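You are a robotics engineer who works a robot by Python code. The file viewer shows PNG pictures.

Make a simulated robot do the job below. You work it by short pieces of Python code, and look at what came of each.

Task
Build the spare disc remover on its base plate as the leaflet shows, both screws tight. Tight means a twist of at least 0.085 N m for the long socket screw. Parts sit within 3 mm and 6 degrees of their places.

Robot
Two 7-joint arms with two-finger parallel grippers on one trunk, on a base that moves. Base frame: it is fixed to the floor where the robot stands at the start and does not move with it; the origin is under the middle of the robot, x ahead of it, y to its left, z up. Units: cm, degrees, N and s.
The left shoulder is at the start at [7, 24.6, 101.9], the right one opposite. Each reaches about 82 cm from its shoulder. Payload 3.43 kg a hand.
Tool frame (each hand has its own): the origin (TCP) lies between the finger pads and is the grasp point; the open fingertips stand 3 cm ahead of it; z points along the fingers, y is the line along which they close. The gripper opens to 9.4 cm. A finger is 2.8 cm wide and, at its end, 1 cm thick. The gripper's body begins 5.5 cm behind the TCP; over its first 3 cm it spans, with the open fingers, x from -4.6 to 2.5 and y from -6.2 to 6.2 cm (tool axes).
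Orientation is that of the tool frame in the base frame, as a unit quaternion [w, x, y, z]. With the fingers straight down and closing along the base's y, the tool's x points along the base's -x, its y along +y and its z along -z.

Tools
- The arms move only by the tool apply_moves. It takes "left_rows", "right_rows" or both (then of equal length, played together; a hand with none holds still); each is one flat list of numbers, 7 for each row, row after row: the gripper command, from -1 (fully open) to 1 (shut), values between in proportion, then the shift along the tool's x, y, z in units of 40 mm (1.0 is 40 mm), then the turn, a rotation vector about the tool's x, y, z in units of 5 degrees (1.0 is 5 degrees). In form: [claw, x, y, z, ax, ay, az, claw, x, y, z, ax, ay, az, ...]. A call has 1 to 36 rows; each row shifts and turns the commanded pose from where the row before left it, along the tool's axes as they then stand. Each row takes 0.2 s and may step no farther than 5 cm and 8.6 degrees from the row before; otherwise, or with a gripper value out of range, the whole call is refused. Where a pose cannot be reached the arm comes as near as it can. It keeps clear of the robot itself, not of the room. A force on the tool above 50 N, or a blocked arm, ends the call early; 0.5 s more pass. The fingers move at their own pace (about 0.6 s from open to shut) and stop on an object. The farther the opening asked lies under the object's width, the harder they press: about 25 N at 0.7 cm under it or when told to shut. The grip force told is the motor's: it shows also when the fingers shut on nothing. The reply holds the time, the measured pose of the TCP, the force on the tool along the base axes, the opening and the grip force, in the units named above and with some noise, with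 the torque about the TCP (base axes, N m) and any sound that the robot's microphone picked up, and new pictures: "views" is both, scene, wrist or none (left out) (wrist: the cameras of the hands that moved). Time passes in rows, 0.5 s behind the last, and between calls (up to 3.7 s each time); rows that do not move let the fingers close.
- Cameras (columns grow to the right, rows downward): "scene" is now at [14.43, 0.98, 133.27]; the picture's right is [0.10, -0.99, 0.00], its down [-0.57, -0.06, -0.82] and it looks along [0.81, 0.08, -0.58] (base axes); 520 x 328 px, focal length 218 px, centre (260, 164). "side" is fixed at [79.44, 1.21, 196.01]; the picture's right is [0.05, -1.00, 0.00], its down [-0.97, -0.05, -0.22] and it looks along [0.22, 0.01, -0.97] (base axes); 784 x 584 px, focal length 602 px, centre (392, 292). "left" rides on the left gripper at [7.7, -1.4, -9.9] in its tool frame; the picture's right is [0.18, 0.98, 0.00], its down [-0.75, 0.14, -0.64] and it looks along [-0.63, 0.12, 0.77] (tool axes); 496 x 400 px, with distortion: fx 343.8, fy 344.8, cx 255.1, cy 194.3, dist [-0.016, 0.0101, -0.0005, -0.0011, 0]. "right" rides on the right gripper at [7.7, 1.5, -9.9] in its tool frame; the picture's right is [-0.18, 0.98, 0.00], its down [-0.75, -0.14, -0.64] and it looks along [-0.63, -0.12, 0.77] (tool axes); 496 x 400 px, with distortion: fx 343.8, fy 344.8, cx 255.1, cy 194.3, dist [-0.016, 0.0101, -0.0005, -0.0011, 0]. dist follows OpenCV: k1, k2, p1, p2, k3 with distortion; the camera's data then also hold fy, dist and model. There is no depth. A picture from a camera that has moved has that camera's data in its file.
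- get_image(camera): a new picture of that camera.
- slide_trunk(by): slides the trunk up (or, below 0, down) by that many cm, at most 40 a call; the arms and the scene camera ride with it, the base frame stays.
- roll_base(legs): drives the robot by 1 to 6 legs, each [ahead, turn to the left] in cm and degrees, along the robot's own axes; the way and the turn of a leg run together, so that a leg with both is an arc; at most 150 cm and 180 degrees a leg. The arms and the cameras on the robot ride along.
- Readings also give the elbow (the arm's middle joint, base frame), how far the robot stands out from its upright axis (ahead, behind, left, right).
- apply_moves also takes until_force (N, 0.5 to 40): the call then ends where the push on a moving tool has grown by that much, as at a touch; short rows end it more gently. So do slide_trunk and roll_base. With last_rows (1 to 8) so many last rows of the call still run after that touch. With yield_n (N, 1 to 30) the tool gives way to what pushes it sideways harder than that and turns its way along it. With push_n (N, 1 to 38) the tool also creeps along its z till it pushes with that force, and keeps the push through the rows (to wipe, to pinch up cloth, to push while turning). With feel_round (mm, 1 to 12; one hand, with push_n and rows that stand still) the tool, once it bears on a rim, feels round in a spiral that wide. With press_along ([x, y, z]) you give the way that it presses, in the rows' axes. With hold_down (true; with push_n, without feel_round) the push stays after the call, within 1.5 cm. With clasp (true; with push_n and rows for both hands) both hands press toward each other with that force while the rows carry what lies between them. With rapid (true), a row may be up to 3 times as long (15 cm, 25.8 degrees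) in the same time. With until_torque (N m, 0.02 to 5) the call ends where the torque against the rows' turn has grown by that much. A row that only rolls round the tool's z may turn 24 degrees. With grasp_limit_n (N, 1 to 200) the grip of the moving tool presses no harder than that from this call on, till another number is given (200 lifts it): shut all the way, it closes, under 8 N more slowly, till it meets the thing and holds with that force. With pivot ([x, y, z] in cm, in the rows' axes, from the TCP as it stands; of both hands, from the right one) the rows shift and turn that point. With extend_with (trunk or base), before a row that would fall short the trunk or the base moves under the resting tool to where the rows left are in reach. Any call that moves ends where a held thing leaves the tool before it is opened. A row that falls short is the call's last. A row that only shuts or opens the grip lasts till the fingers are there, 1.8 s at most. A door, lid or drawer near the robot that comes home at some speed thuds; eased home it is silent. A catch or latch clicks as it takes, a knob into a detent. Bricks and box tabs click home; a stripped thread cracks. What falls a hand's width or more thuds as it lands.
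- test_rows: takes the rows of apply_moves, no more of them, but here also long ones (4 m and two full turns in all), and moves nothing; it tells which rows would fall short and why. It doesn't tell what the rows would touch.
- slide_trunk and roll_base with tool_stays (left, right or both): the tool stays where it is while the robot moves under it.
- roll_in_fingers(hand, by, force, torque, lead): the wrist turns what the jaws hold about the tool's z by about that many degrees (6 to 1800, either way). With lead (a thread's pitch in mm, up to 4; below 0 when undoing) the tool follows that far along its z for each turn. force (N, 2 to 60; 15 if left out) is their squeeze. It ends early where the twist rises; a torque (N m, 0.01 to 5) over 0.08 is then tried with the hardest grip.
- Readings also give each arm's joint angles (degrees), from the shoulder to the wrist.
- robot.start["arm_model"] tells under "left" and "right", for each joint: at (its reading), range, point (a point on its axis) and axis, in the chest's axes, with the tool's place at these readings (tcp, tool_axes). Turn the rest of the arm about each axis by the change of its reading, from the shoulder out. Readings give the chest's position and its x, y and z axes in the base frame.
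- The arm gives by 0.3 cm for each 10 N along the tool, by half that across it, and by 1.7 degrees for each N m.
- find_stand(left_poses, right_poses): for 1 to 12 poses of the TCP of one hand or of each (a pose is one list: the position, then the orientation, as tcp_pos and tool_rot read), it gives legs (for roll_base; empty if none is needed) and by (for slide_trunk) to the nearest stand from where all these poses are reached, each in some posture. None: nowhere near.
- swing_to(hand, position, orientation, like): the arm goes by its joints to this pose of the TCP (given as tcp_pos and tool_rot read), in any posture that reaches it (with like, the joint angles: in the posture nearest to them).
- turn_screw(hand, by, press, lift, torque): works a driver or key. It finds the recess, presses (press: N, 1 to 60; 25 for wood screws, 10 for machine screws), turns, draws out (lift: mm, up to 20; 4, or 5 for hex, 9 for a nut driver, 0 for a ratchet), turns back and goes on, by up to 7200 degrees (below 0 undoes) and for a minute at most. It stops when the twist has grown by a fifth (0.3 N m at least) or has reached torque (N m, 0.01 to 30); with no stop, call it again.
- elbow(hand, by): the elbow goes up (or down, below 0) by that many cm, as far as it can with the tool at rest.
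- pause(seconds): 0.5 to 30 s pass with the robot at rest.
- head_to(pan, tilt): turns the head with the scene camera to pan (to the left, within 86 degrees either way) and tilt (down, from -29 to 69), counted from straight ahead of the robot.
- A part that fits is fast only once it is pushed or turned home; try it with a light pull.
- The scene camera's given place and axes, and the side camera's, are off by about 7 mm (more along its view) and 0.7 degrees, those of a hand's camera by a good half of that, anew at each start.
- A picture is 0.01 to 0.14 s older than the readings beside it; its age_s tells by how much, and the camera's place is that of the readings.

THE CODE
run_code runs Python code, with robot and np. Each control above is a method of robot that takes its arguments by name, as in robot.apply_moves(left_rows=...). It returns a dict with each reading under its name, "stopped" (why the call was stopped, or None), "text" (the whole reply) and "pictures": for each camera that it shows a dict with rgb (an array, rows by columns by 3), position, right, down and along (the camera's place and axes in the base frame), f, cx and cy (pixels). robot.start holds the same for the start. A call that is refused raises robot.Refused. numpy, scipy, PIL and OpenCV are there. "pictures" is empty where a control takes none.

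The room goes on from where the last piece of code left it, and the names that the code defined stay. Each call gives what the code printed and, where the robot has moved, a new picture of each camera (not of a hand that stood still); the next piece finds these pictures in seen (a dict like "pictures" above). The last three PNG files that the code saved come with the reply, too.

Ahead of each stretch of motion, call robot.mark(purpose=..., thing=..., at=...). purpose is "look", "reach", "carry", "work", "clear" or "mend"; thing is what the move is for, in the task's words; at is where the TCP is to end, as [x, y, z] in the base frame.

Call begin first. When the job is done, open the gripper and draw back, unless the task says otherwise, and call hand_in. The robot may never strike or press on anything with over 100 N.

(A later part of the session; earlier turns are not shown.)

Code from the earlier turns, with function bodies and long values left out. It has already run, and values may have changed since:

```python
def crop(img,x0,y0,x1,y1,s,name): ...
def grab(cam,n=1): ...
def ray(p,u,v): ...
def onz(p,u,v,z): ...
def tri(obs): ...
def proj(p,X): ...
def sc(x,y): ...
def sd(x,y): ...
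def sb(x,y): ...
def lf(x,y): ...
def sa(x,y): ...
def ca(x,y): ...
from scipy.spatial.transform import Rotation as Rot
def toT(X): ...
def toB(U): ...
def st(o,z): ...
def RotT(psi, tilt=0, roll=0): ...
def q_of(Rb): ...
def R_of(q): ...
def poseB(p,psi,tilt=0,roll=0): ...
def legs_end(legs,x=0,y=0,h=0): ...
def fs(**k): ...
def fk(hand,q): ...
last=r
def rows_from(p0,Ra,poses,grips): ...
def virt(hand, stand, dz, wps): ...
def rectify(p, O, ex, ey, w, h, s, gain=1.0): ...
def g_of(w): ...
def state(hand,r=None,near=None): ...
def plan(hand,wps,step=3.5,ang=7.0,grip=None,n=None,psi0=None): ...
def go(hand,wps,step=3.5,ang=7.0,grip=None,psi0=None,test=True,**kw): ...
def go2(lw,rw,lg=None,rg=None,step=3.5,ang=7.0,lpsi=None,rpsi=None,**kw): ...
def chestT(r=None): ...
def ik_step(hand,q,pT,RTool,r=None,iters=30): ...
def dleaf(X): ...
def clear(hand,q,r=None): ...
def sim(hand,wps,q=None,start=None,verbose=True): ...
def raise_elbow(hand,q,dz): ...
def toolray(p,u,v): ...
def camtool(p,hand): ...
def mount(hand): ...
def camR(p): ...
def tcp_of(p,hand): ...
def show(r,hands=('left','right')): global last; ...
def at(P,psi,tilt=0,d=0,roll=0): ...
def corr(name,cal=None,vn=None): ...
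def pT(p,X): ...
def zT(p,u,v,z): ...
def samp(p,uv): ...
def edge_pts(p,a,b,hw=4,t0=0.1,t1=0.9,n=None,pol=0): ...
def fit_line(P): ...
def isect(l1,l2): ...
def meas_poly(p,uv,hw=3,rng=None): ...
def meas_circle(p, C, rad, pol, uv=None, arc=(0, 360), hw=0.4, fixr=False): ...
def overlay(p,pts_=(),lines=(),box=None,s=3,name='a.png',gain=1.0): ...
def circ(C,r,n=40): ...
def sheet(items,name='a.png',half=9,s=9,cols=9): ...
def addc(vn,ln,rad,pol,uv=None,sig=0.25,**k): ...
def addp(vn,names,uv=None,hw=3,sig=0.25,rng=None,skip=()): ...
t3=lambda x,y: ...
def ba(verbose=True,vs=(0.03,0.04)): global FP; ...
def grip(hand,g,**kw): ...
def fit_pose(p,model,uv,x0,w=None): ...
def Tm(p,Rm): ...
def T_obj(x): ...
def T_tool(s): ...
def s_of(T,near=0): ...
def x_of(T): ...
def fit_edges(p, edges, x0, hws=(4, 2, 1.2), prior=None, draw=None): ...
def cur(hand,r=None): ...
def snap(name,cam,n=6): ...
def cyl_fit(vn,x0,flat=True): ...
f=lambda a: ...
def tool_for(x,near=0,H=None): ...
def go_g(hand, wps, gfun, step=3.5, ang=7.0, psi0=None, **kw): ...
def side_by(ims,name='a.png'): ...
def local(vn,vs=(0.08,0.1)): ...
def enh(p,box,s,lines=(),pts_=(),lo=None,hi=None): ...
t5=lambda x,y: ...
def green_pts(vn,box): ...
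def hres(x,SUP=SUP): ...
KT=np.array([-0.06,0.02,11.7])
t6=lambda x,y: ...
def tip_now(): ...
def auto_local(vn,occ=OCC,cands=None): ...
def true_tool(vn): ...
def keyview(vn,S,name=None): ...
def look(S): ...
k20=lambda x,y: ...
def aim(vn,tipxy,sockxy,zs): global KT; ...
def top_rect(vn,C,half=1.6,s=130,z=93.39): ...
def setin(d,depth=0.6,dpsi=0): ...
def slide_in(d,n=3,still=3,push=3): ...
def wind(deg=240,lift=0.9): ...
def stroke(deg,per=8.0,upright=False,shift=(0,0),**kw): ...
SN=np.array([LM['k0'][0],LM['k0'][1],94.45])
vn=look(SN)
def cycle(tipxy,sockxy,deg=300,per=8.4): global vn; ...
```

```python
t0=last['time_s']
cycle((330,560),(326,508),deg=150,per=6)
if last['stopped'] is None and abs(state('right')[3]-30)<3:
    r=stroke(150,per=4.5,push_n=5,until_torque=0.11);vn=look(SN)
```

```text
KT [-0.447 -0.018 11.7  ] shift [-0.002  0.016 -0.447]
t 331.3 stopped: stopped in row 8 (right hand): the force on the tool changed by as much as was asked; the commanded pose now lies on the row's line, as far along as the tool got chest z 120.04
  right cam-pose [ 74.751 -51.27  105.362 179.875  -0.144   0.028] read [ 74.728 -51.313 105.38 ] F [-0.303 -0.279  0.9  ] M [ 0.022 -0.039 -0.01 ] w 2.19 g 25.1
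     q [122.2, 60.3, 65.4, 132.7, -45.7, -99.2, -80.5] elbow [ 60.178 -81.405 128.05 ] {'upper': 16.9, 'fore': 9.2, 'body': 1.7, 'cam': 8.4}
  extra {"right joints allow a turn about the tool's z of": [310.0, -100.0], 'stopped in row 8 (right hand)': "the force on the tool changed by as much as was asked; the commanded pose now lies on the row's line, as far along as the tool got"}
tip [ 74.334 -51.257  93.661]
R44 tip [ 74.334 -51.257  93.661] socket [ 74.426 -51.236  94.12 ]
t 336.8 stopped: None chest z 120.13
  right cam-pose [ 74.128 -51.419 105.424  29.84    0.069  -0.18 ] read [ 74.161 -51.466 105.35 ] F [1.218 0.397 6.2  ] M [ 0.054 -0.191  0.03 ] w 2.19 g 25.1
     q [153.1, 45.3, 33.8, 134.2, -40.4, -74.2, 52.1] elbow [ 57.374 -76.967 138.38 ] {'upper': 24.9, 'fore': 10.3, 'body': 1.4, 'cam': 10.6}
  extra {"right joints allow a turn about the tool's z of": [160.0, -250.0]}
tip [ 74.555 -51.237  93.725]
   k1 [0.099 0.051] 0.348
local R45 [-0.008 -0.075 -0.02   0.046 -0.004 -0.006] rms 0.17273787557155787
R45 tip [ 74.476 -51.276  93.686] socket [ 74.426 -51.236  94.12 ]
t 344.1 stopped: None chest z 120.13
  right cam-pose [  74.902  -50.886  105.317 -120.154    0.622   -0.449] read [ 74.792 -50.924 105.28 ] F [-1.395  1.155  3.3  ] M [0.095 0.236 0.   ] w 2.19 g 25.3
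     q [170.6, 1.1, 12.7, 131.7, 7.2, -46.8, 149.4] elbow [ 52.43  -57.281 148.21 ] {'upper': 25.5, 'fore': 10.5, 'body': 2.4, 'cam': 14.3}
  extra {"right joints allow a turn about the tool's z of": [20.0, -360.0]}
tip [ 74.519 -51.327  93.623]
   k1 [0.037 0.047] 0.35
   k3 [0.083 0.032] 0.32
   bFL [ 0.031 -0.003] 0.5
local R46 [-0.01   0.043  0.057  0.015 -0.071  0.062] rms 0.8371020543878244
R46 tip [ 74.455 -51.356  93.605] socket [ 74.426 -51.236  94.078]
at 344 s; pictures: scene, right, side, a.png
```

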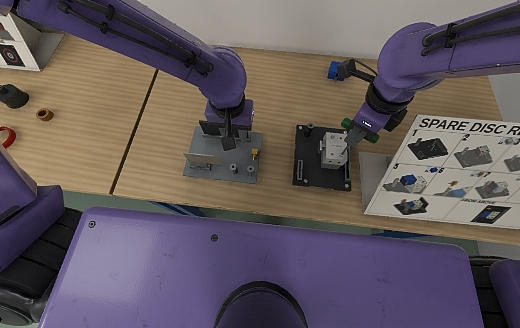

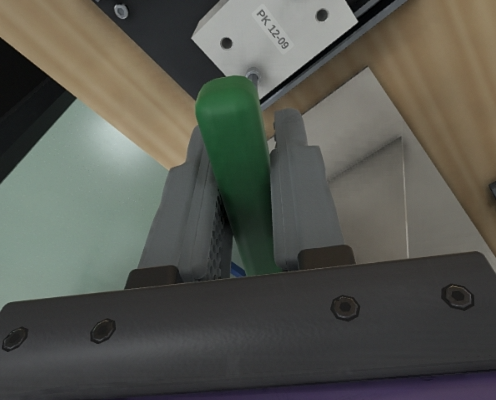

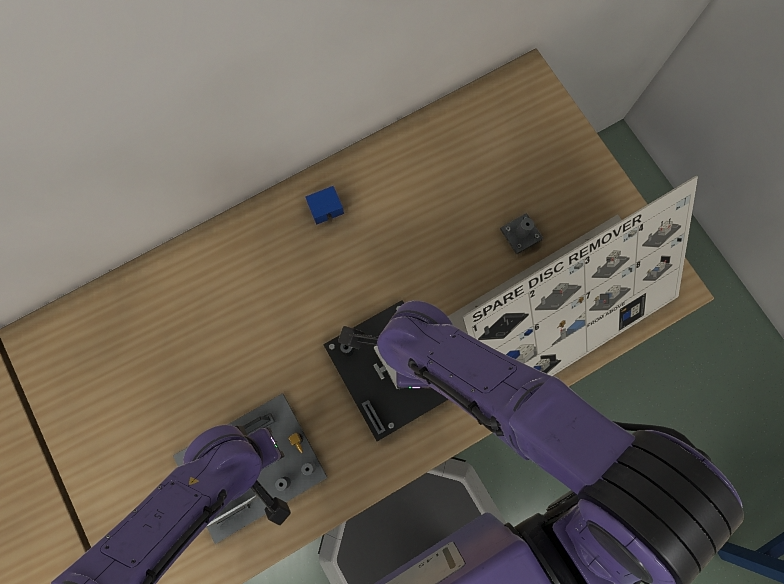

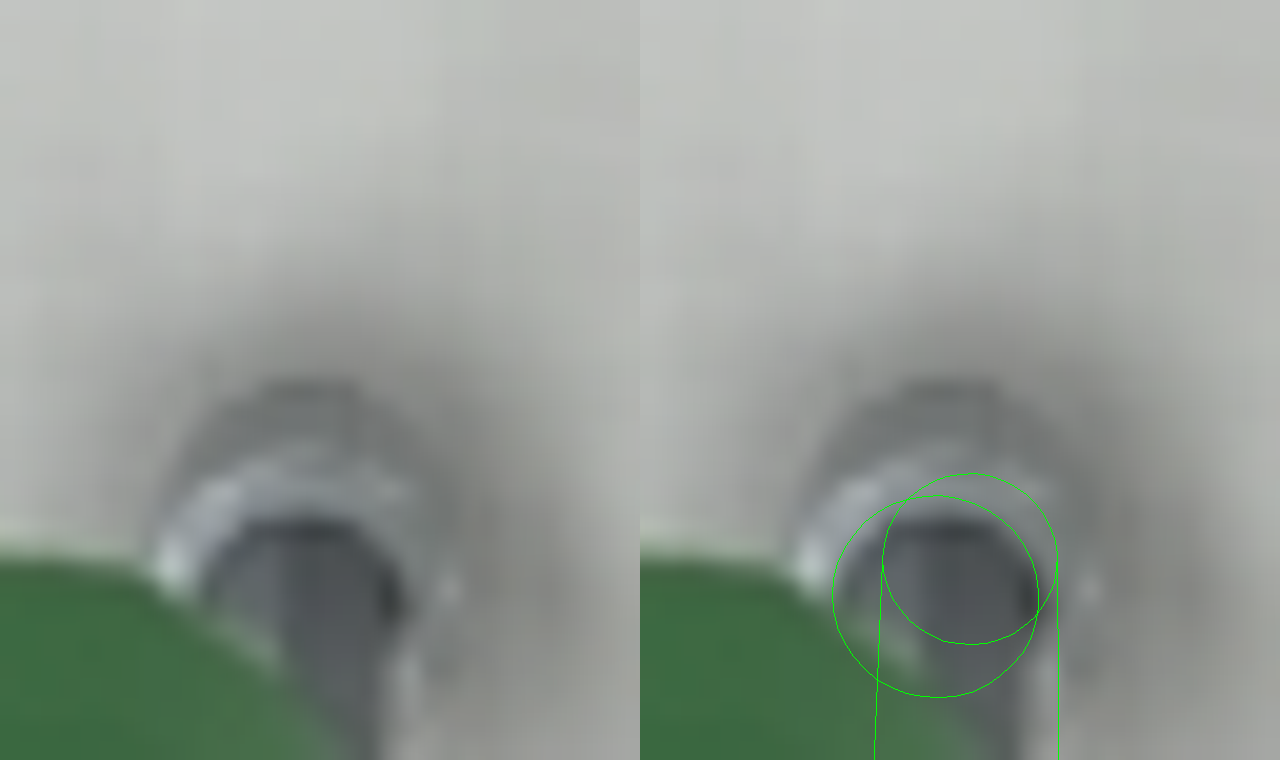

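```python
SN[2]=94.04
wind(180,1.0);vn=look(SN)
```

```text
t 346.9 stopped: None chest z 120.09
  right cam-pose [ 74.485 -51.628 106.196  60.057  -0.376   0.423] read [ 74.475 -51.661 106.21 ] F [-0.499 -0.031 -0.3  ] M [0.016 0.025 0.   ] w 2.19 g 24.8
     q [145.5, 52.2, 42.8, 132.8, -40.7, -84.8, 28.0] elbow [ 57.943 -79.16  134.68 ] {'upper': 23.1, 'fore': 10.7, 'body': 3.4, 'cam': 7.3}
  extra {"right joints allow a turn about the tool's z of": [180.0, -220.0]}
   k1 [ 0.032 -0.009] 0.335
   bBR [ 0.015 -0.02 ] 0.494
   bFL [-0.014 -0.033] 0.474
local R47 [ 0.026 -0.014  0.018 -0.027 -0.015  0.022] rms 0.4646347464148875
R47 tip [ 74.6   -51.25   94.474] socket [ 74.426 -51.236  94.04 ]
at 347 s; pictures: scene, right, side, a.png
```

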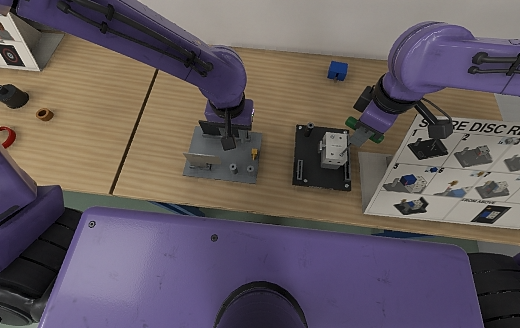

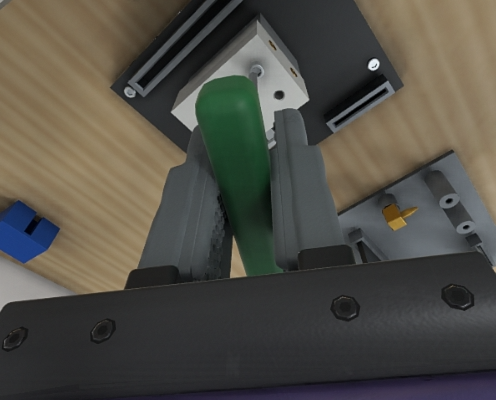

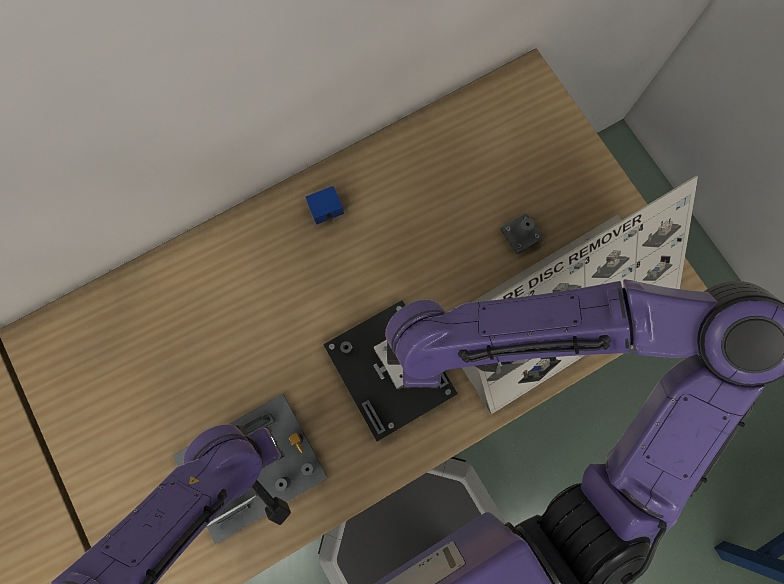

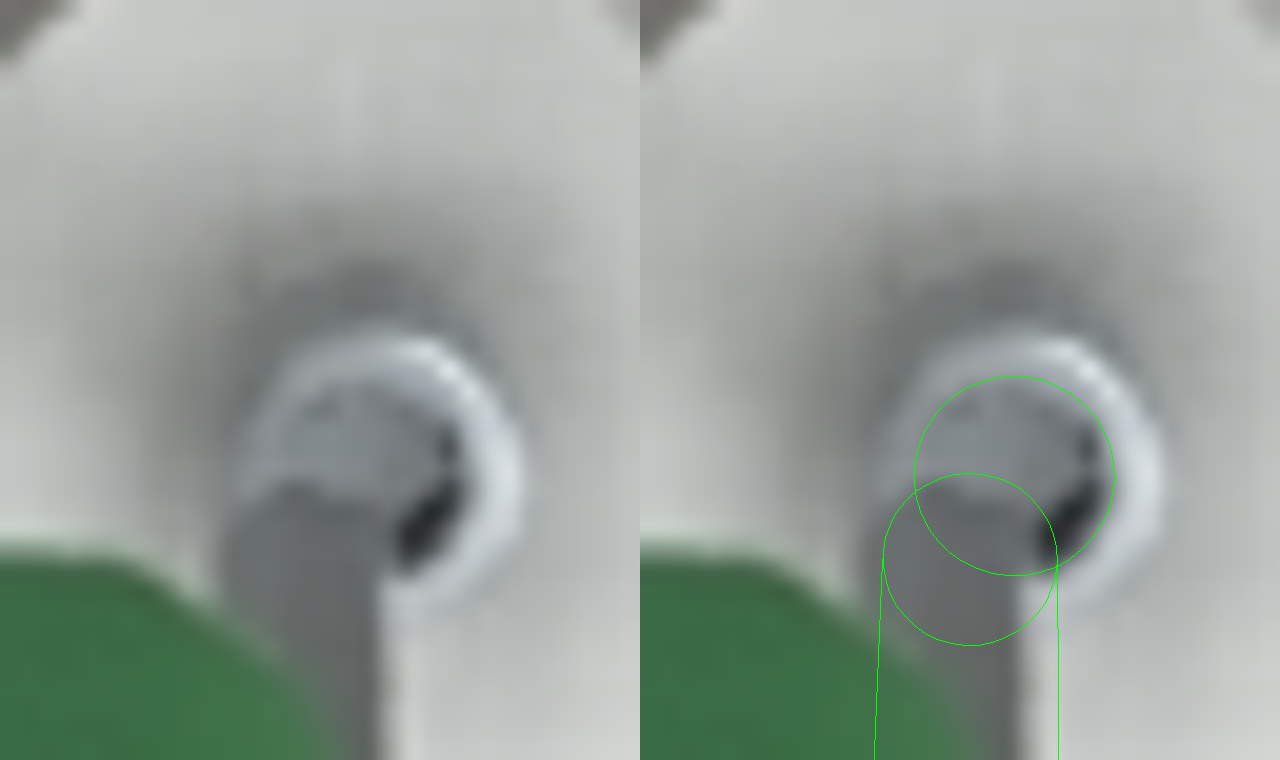

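```python
d=aim(vn,(298,566),(374,476),SN[2]);setin(d*[.85,.85,1]);vn=look(SN)
tp=(true_tool(vn)@[*KT,1])[:3];e=SN-tp
if tp[2]<SN[2]-0.15 or np.linalg.norm(e[:2])<0.08:
    r=stroke(162,per=4.5,push_n=5,until_torque=0.11,shift=e[:2]*(0.7 if tp[2]>=SN[2]-0.15 else 0));vn=look(SN)
```

```text
KT [-0.447 -0.121 11.699] shift [-0.265  0.062 -0.434]
t 348.6 stopped: None chest z 120.14
  right cam-pose [ 74.334 -51.618 105.35   59.826  -0.208   0.604] read [ 74.364 -51.612 105.36 ] F [-0.062  0.998  1.4  ] M [ 0.167 -0.038  0.01 ] w 2.19 g 25.0
     q [143.7, 52.9, 43.0, 133.4, -42.8, -84.1, 28.7] elbow [ 58.114 -79.319 134.18 ] {'upper': 22.6, 'fore': 9.9, 'body': 3.5, 'cam': 7.0}
  extra {"right joints allow a turn about the tool's z of": [190.0, -220.0]}
tip [ 74.535 -51.267  93.649]
   bBR [ 0.    -0.044] 0.486
   bFL [-0.019 -0.044] 0.481
local R48 [ 0.012  0.017  0.031 -0.02   0.008  0.016] rms 0.13742385400813492
R48 tip [ 74.548 -51.225  93.639] socket [ 74.426 -51.236  94.04 ]
t 356.2 stopped: None chest z 120.14
  right cam-pose [  74.521  -50.827  105.281 -101.836    0.202    0.603] read [ 74.478 -50.837 105.33 ] F [-0.556  0.246  3.7  ] M [ 0.093  0.142 -0.01 ] w 2.19 g 25.3
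     q [169.7, 9.5, 15.7, 133.5, -7.1, -46.6, 143.6] elbow [ 52.897 -61.524 147.9  ] {'upper': 25.5, 'fore': 10.6, 'body': 3.6, 'cam': 15.3}
  extra {"right joints allow a turn about the tool's z of": [30.0, -360.0]}
tip [ 74.423 -51.305  93.583]
   k1 [0.091 0.003] 0.327
   k3 [ 0.077 -0.001] 0.323
   bBR [ 0.034 -0.028] 0.489
local R49 [-0.075  0.052 -0.026  0.025  0.03  -0.058] rms 0.5534104568777423
R49 tip [ 74.351 -51.29   93.632] socket [ 74.426 -51.236  94.04 ]
at 356 s; pictures: scene, right, side, a.png
```

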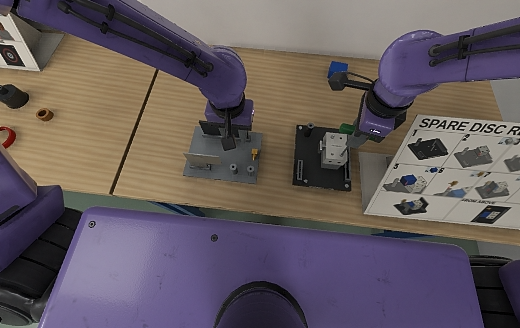

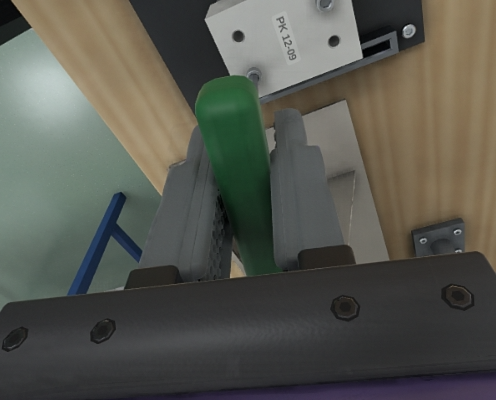

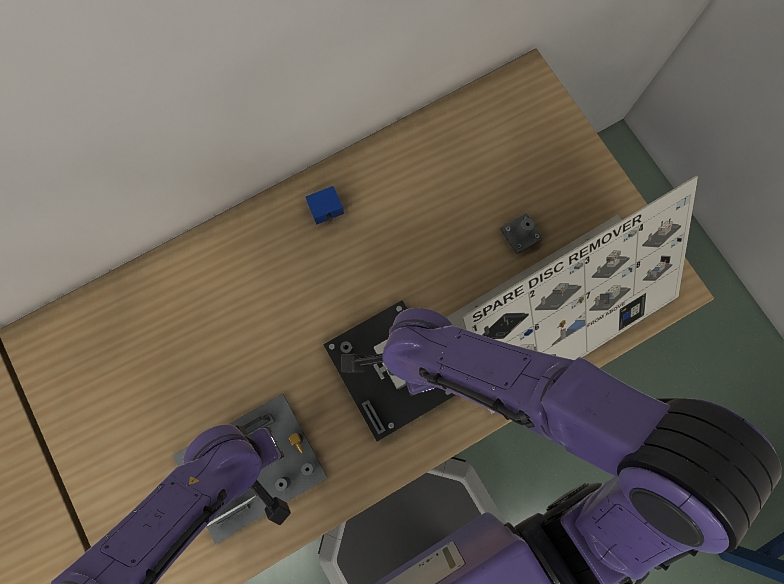

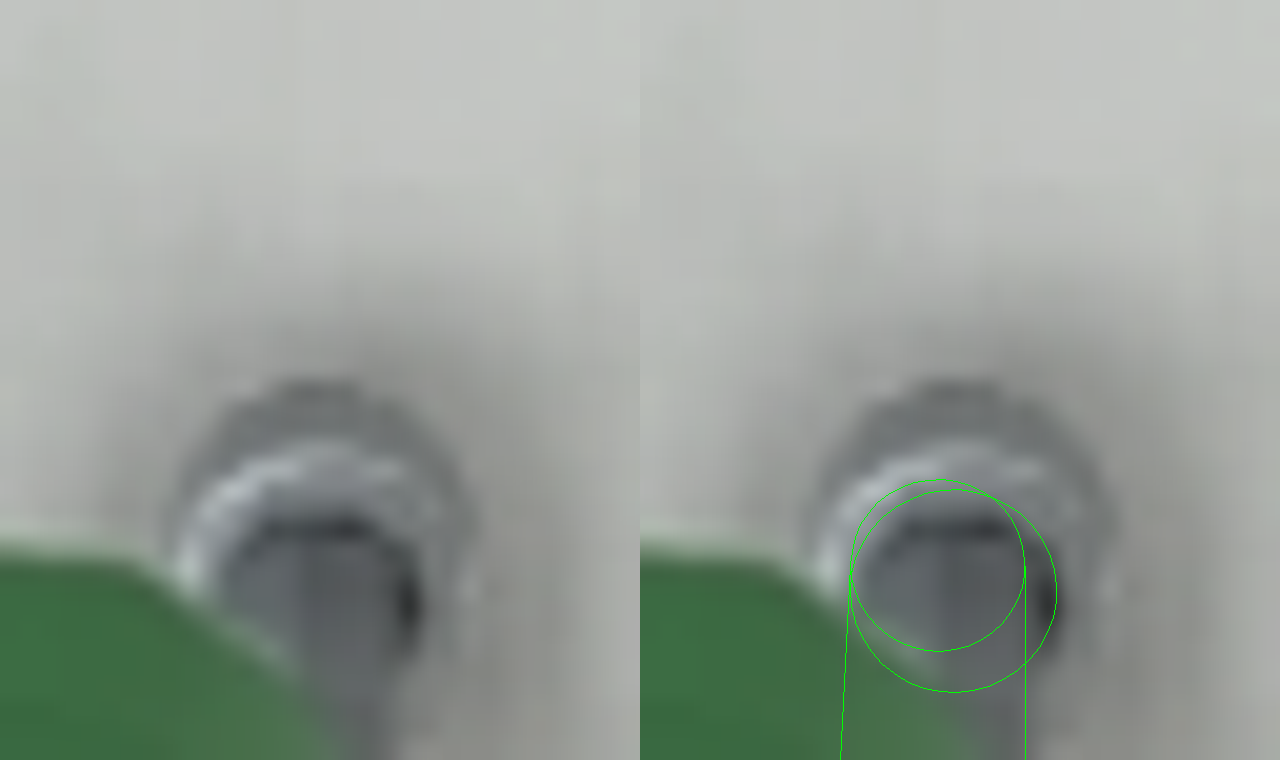

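```python
r=stroke(22,per=4.4,push_n=5,until_torque=0.11)
if r['stopped'] is None and r['right_torque'][2]<0.06:
    SN[2]=94.0;wind(240,1.0)
vn=look(SN)
```

```text
t 357.6 stopped: None chest z 120.14
  right cam-pose [  74.647  -50.959  105.365 -123.807   -0.196    0.355] read [ 74.573 -51.02  105.37 ] F [0.303 0.279 3.3  ] M [0.096 0.092 0.   ] w 2.19 g 25.1
     q [170.8, 4.6, 13.7, 133.2, 1.1, -45.3, 157.5] elbow [ 52.462 -59.455 148.54 ] {'upper': 25.5, 'fore': 10.4, 'body': 1.7, 'cam': 13.8}
  extra {"right joints allow a turn about the tool's z of": [10.0, -360.0]}
tip [ 74.38  -51.27   93.664]
t 361.2 stopped: None chest z 120.14
  right cam-pose [ 74.414 -51.658 106.082 115.821  -0.541  -0.291] read [ 74.347 -51.601 105.99 ] F [ 0.034 -0.86  -0.6  ] M [ 0.022  0.033 -0.02 ] w 2.19 g 25.0
     q [136.3, 57.5, 52.6, 133.6, -43.6, -92.4, -21.4] elbow [ 58.89  -80.559 131.53 ] {'upper': 20.5, 'fore': 10.5, 'body': 5.2, 'cam': 3.2}
  extra {"right joints allow a turn about the tool's z of": [240.0, -160.0]}
   k3 [-0.022 -0.003] 0.321
   post [-0.041 -0.006] 1.004
   bBL [-0.045 -0.009] 0.513
   bFR [-0.038 -0.035] 0.476
local R50 [-0.018 -0.008  0.018 -0.017 -0.054  0.024] rms 0.22582749006147484
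R50 tip [ 74.461 -51.256  94.363] socket [ 74.426 -51.236  94.   ]
at 361 s; pictures: scene, right, side, a.png
```

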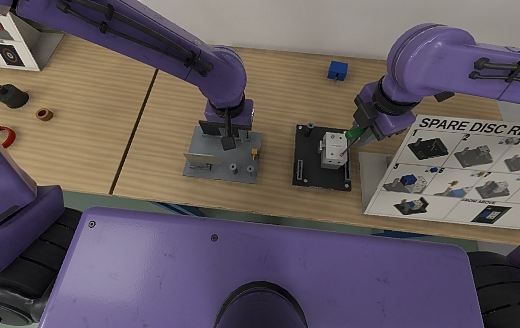

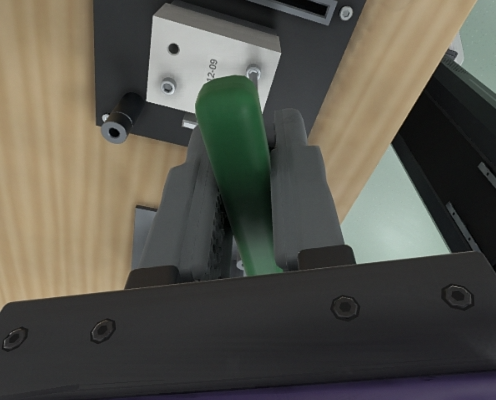

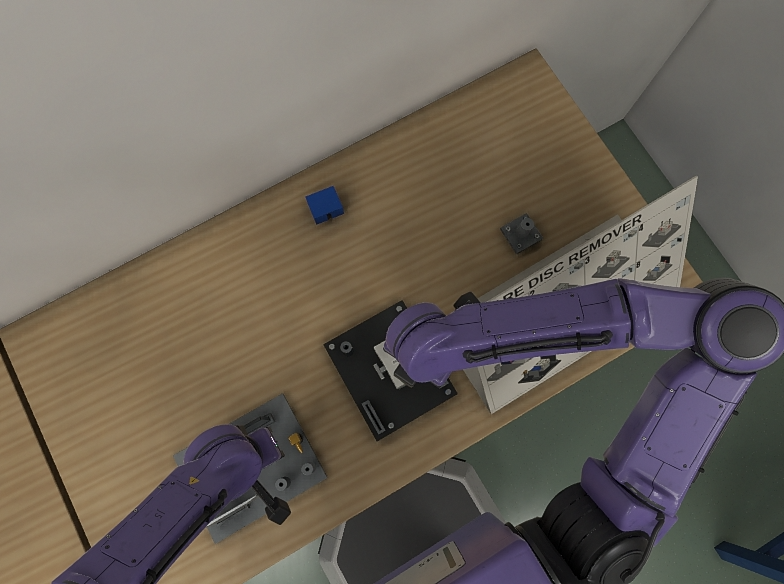

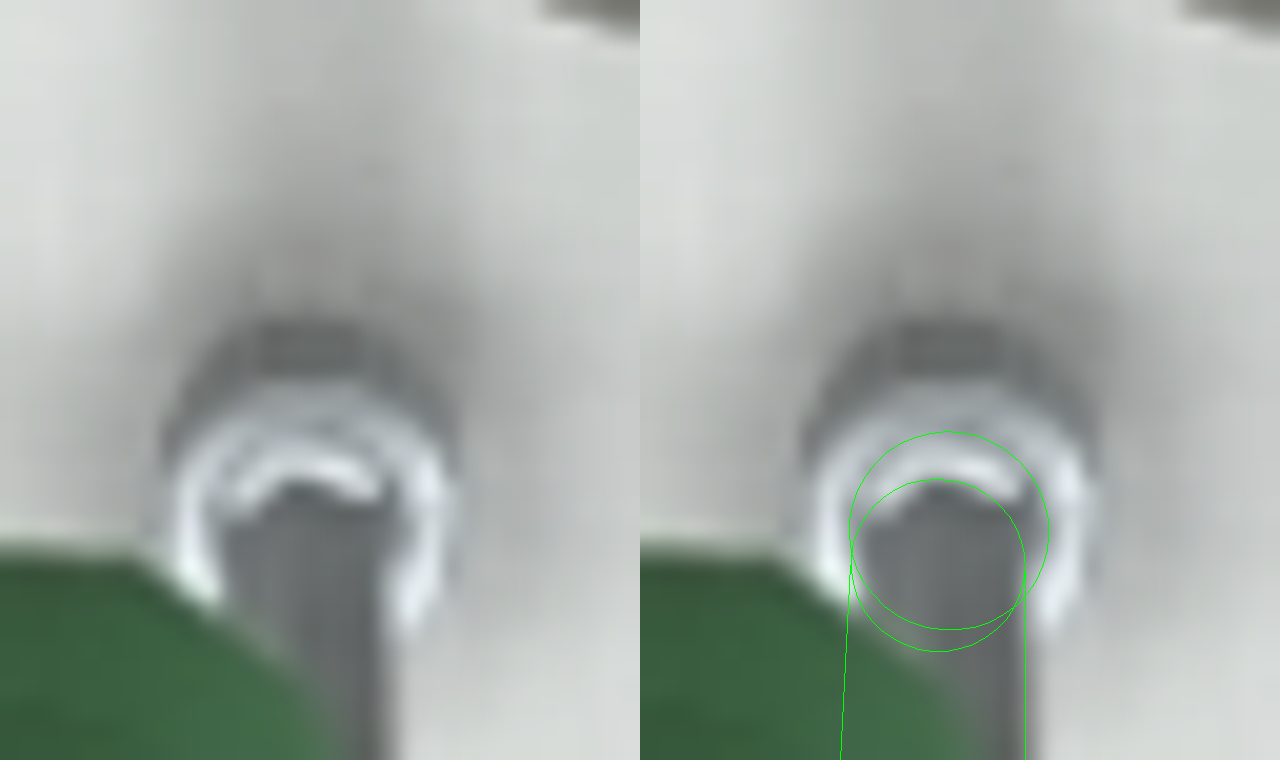

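```python
d=aim(vn,(302,566),(311,527),SN[2]);setin(d*[.7,.7,1]);vn=look(SN)
tp=(true_tool(vn)@[*KT,1])[:3];e=SN-tp
if tp[2]<SN[2]-0.15 or np.linalg.norm(e[:2])<0.08:
    r=stroke(162,per=4.5,push_n=5,until_torque=0.11,shift=e[:2]*(0.7 if tp[2]>=SN[2]-0.15 else 0));vn=look(SN)
```

```text
KT [-0.449 -0.109 11.699] shift [-0.025  0.006 -0.363]
t 362.9 stopped: stopped in row 6 (right hand): the force on the tool changed by as much as was asked; the commanded pose now lies on the row's line, as far along as the tool got chest z 120.14
  right cam-pose [ 74.455 -51.677 105.695 115.863  -0.58   -0.26 ] read [ 74.454 -51.73  105.7  ] F [ 0.298  1.001 -1.   ] M [0.03  0.028 0.   ] w 2.19 g 25.1
     q [134.4, 58.1, 53.7, 133.7, -44.7, -92.8, -21.0] elbow [ 58.89  -80.487 130.98 ] {'upper': 19.9, 'fore': 10.0, 'body': 5.0, 'cam': 2.8}
  extra {"right joints allow a turn about the tool's z of": [240.0, -160.0], 'stopped in row 6 (right hand)': "the force on the tool changed by as much as was asked; the commanded pose now lies on the row's line, as far along as the tool got"}
tip [ 74.457 -51.308  93.993]
   k3 [-0.003  0.052] 0.318
   post [-0.018  0.068] 1.009
   bFR [-0.04  -0.005] 0.498
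local R51 [-0.005 -0.054  0.041 -0.005 -0.052  0.052] rms 0.4092298691859027
R51 tip [ 74.478 -51.317  93.928] socket [ 74.426 -51.236  94.   ]
at 363 s; pictures: scene, right, side, a.png
```

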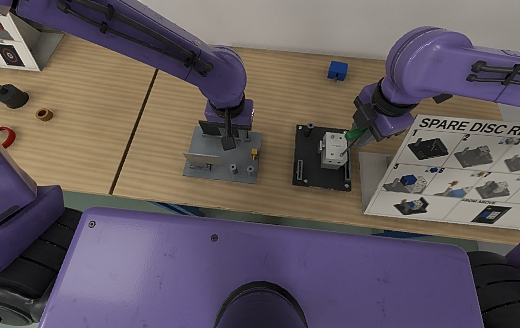

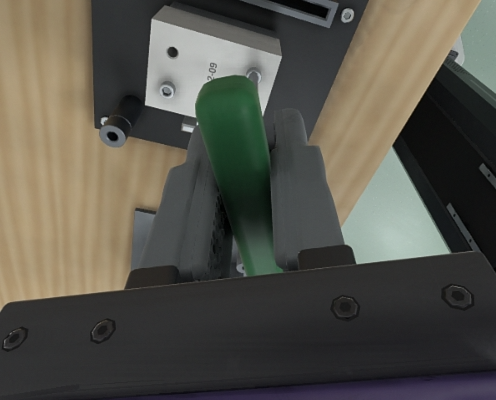

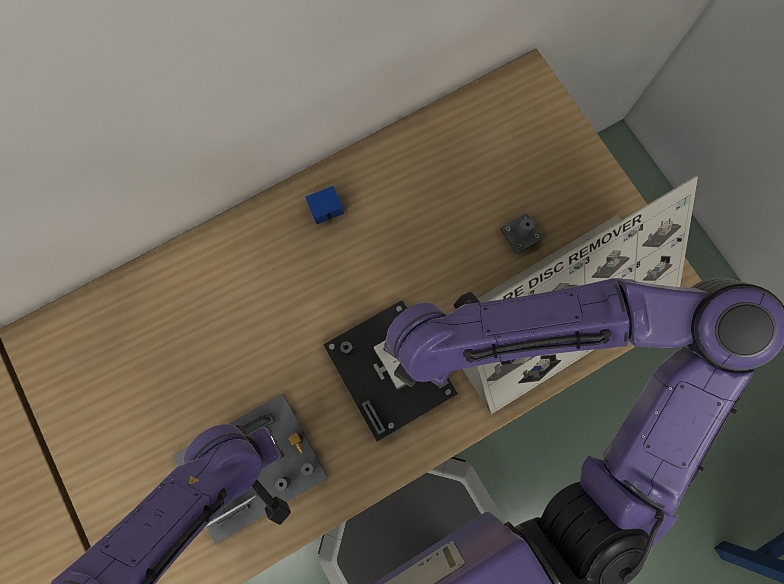

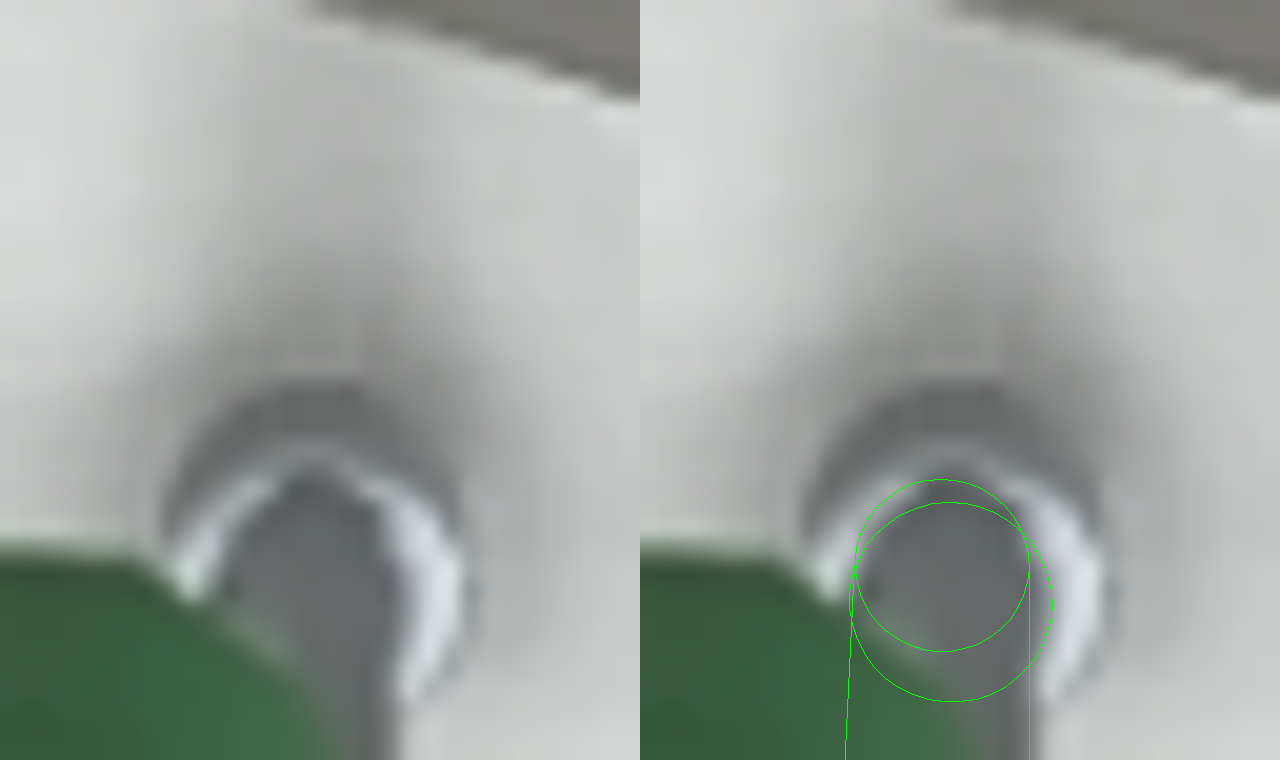

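```python
r=stroke(162,per=4.5,push_n=5,until_torque=0.11,shift=e[:2]);vn=look(SN)
```

```text
t 370.7 stopped: None chest z 120.14
  right cam-pose [ 74.107 -50.88  105.675 -46.03   -0.487   0.063] read [ 74.043 -50.934 105.64 ] F [ 0.115 -0.554  1.5  ] M [ 0.    -0.036  0.04 ] w 2.19 g 24.9
     q [165.3, 25.5, 21.4, 133.8, -24.4, -56.3, 107.0] elbow [ 54.448 -68.799 145.09 ] {'upper': 25.4, 'fore': 10.6, 'body': 2.6, 'cam': 15.8}
  extra {"right joints allow a turn about the tool's z of": [80.0, -330.0]}
tip [ 74.281 -51.198  93.973]
   k1 [0.068 0.028] 0.336
   k3 [0.096 0.05 ] 0.323
   post [0.093 0.069] 1.005
   bFR [ 0.011 -0.001] 0.481
local R52 [-0.064 -0.045  0.089 -0.004 -0.015  0.034] rms 0.5737353494757735
R52 tip [ 74.24  -51.254  93.876] socket [ 74.426 -51.236  94.   ]
at 371 s; pictures: scene, right, side, a.png
```

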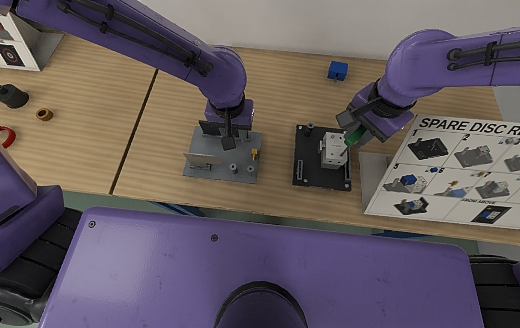

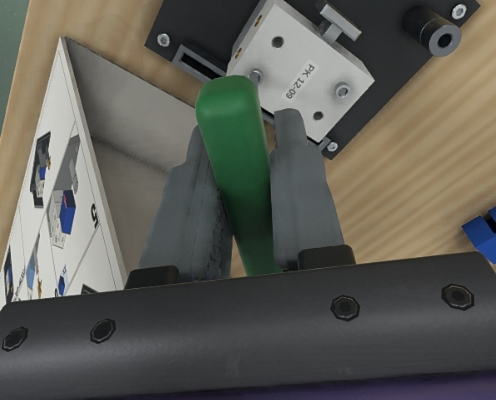

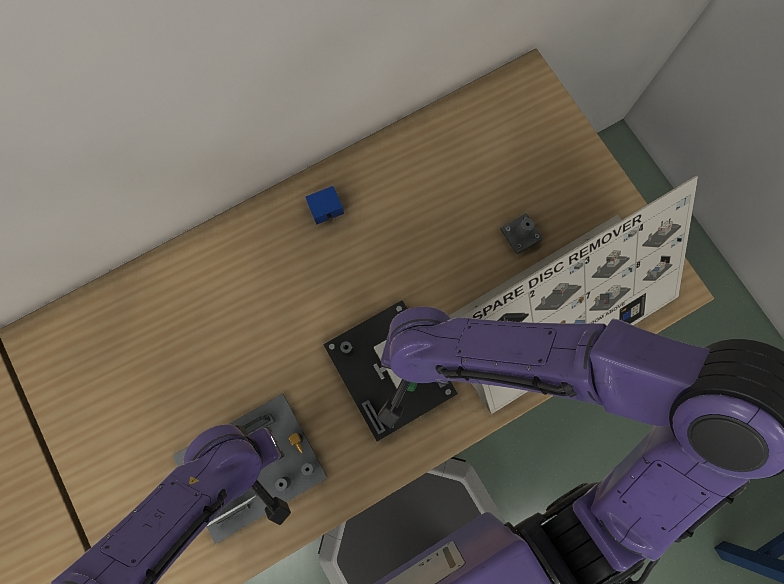

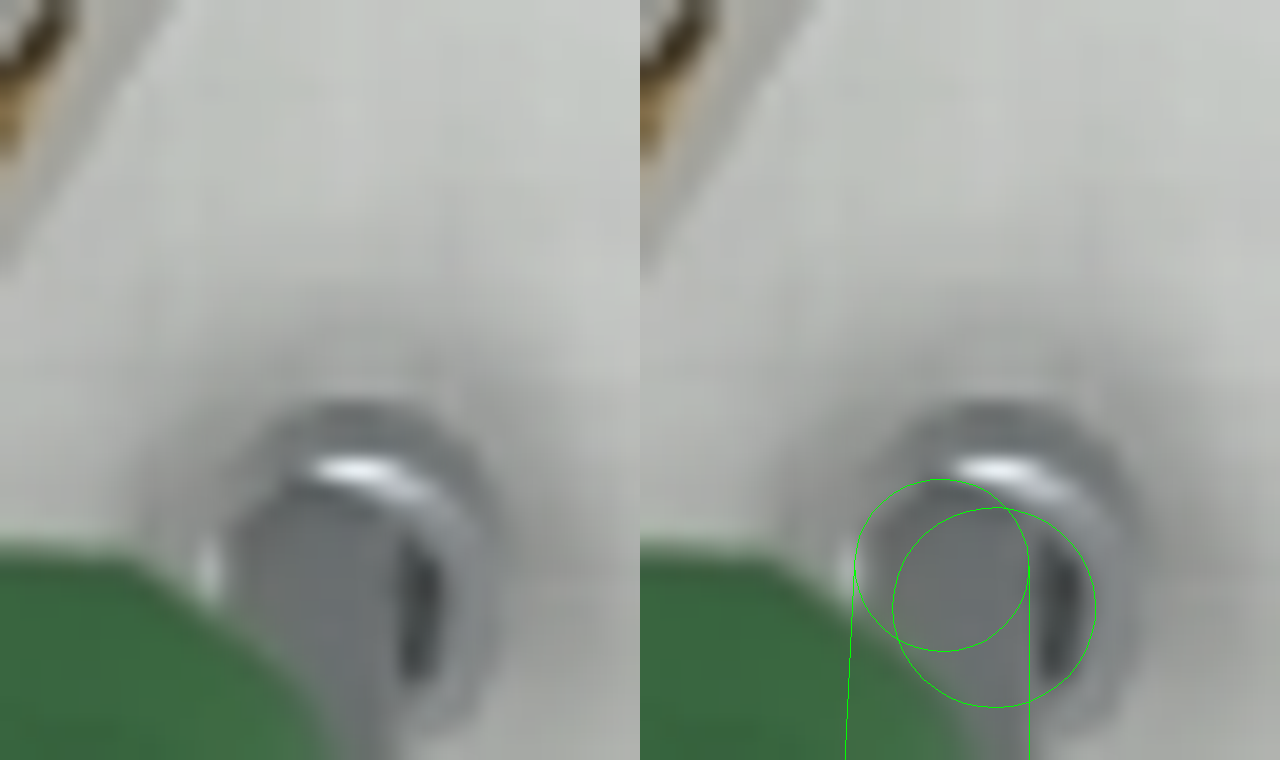

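```python
d=aim(vn,(305,568),(345,610),SN[2])
def wind(deg=240,lift=0.9,shift=(0,0)):
    n=int(np.ceil(deg/20));Rz=Rot.from_euler('z',-deg,degrees=True).as_matrix();c=(Rz.T@KT-KT+Rz.T@RotT(*state('right')[3:]).T@np.array([shift[0],shift[1],0]))/4
    rows=[1.,0,0,-lift/8,0,0,0]*2+[1.,0,0,0,0,0,-deg/n/5]*n+[1.,float(c[0]),float(c[1]),0,0,0,0]
    r=robot.apply_moves(right_rows=rows);show(r,('right',))
robot.mark(purpose="mend",thing="near long socket screw",at=list(toB([SN[0],SN[1],105.3])))
wind(162,0.45,d[:2]*0.7);vn=look(SN)
```

```text
KT [-0.457 -0.1   11.699] shift [ 0.153 -0.002  0.124]
t 373.8 stopped: None chest z 120.16
  right cam-pose [ 74.57  -51.844 105.924 115.722   0.768   0.501] read [ 74.515 -51.855 105.85 ] F [ 0.831  0.172 -0.4  ] M [ 0.    0.   -0.02] w 2.19 g 25.1
     q [138.3, 56.7, 49.6, 132.6, -42.4, -90.3, -24.3] elbow [ 58.505 -80.163 131.97 ] {'upper': 21.0, 'fore': 10.1, 'body': 4.8, 'cam': 2.9}
  extra {"right joints allow a turn about the tool's z of": [240.0, -160.0]}
   k3 [-0.019 -0.003] 0.321
   post [-0.012  0.024] 1.002
   bBL [-0.054  0.013] 0.526
local R53 [-0.009 -0.003  0.012  0.02  -0.04   0.013] rms 0.43740239126830177
R53 tip [ 74.324 -51.288  94.218] socket [ 74.426 -51.236  94.   ]
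at 374 s; pictures: scene, right, side, a.png
```

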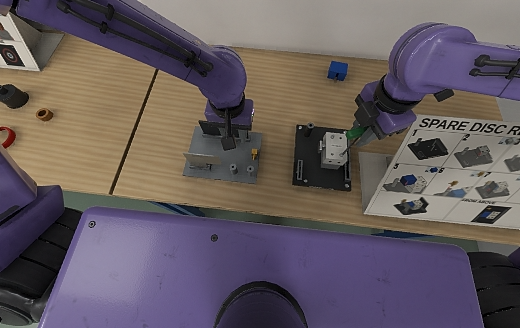

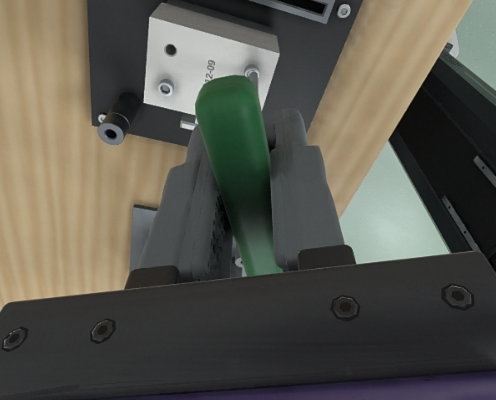

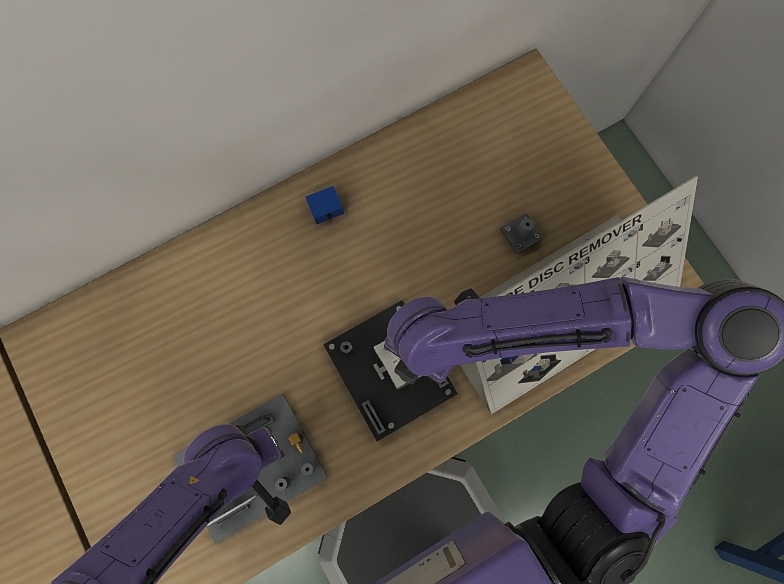

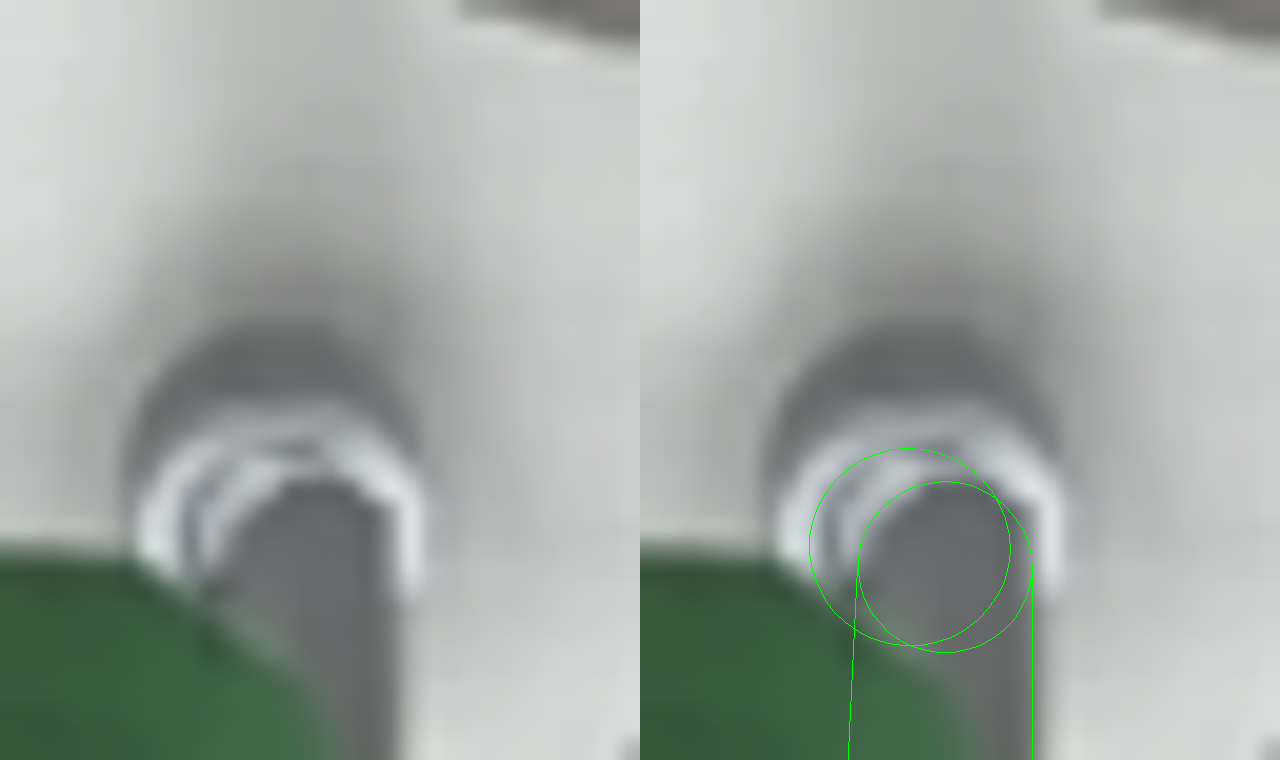

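```python
d=aim(vn,(310,566),(276,542),SN[2]);setin(d*[.85,.85,1]);vn=look(SN)
tp=(true_tool(vn)@[*KT,1])[:3];e=SN-tp
if tp[2]<SN[2]-0.22:
    robot.mark(purpose="work",thing="near long socket screw",at=list(toB([SN[0],SN[1],105.3])))
    r=stroke(162,per=4.5,push_n=5,until_torque=0.11);vn=look(SN)
```

```text
KT [-0.454 -0.084 11.699] shift [ 0.101  0.038 -0.218]
t 375.6 stopped: None chest z 120.16
  right cam-pose [ 74.738 -51.737 105.087 116.141   0.689   0.003] read [ 74.695 -51.745 105.08 ] F [-0.002  0.361  2.4  ] M [ 0.02  -0.025 -0.01 ] w 2.19 g 25.6
     q [137.5, 56.6, 49.3, 133.0, -44.4, -88.9, -24.5] elbow [ 58.791 -80.183 131.77 ] {'upper': 20.8, 'fore': 9.6, 'body': 4.7, 'cam': 2.2}
  extra {"right joints allow a turn about the tool's z of": [250.0, -160.0]}
tip [ 74.55  -51.167  93.395]
   k3 [ 0.094 -0.078] 0.327
   post [ 0.063 -0.102] 0.998
   bBL [ 0.046 -0.085] 0.49
   bFR [ 0.127 -0.076] 0.479
local R54 [ 0.073  0.088 -0.004 -0.038 -0.013  0.048] rms 0.3582131084197224
R54 tip [ 74.458 -51.111  93.461] socket [ 74.426 -51.236  94.   ]
t 376.9 stopped: stopped in row 4 (right hand): the torque grew by the amount asked; the commanded pose is now the measured one chest z 120.15
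  right cam-pose [ 74.544 -51.732 105.235 106.236   0.64   -0.008] read [ 74.559 -51.68  105.16 ] F [-0.397  1.218  1.   ] M [0.033 0.014 0.01 ] w 2.19 g 25.0
     q [140.0, 55.7, 46.8, 133.4, -44.2, -87.0, -15.8] elbow [ 58.352 -80.05  132.54 ] {'upper': 21.5, 'fore': 9.6, 'body': 5.1, 'cam': 2.3}
  extra {"right joints allow a turn about the tool's z of": [230.0, -170.0], 'stopped in row 4 (right hand)': 'the torque grew by the amount asked; the commanded pose is now the measured one'}
tip [ 74.463 -51.147  93.542]
   k3 [ 0.009 -0.004] 0.319
   post [-0.013  0.009] 1.006
local R55 [ 0.005  0.002  0.005  0.001 -0.018  0.021] rms 0.3170836592002821
R55 tip [ 74.462 -51.142  93.54 ] socket [ 74.426 -51.236  94.   ]
at 377 s; pictures: scene, right, side, a.png
```

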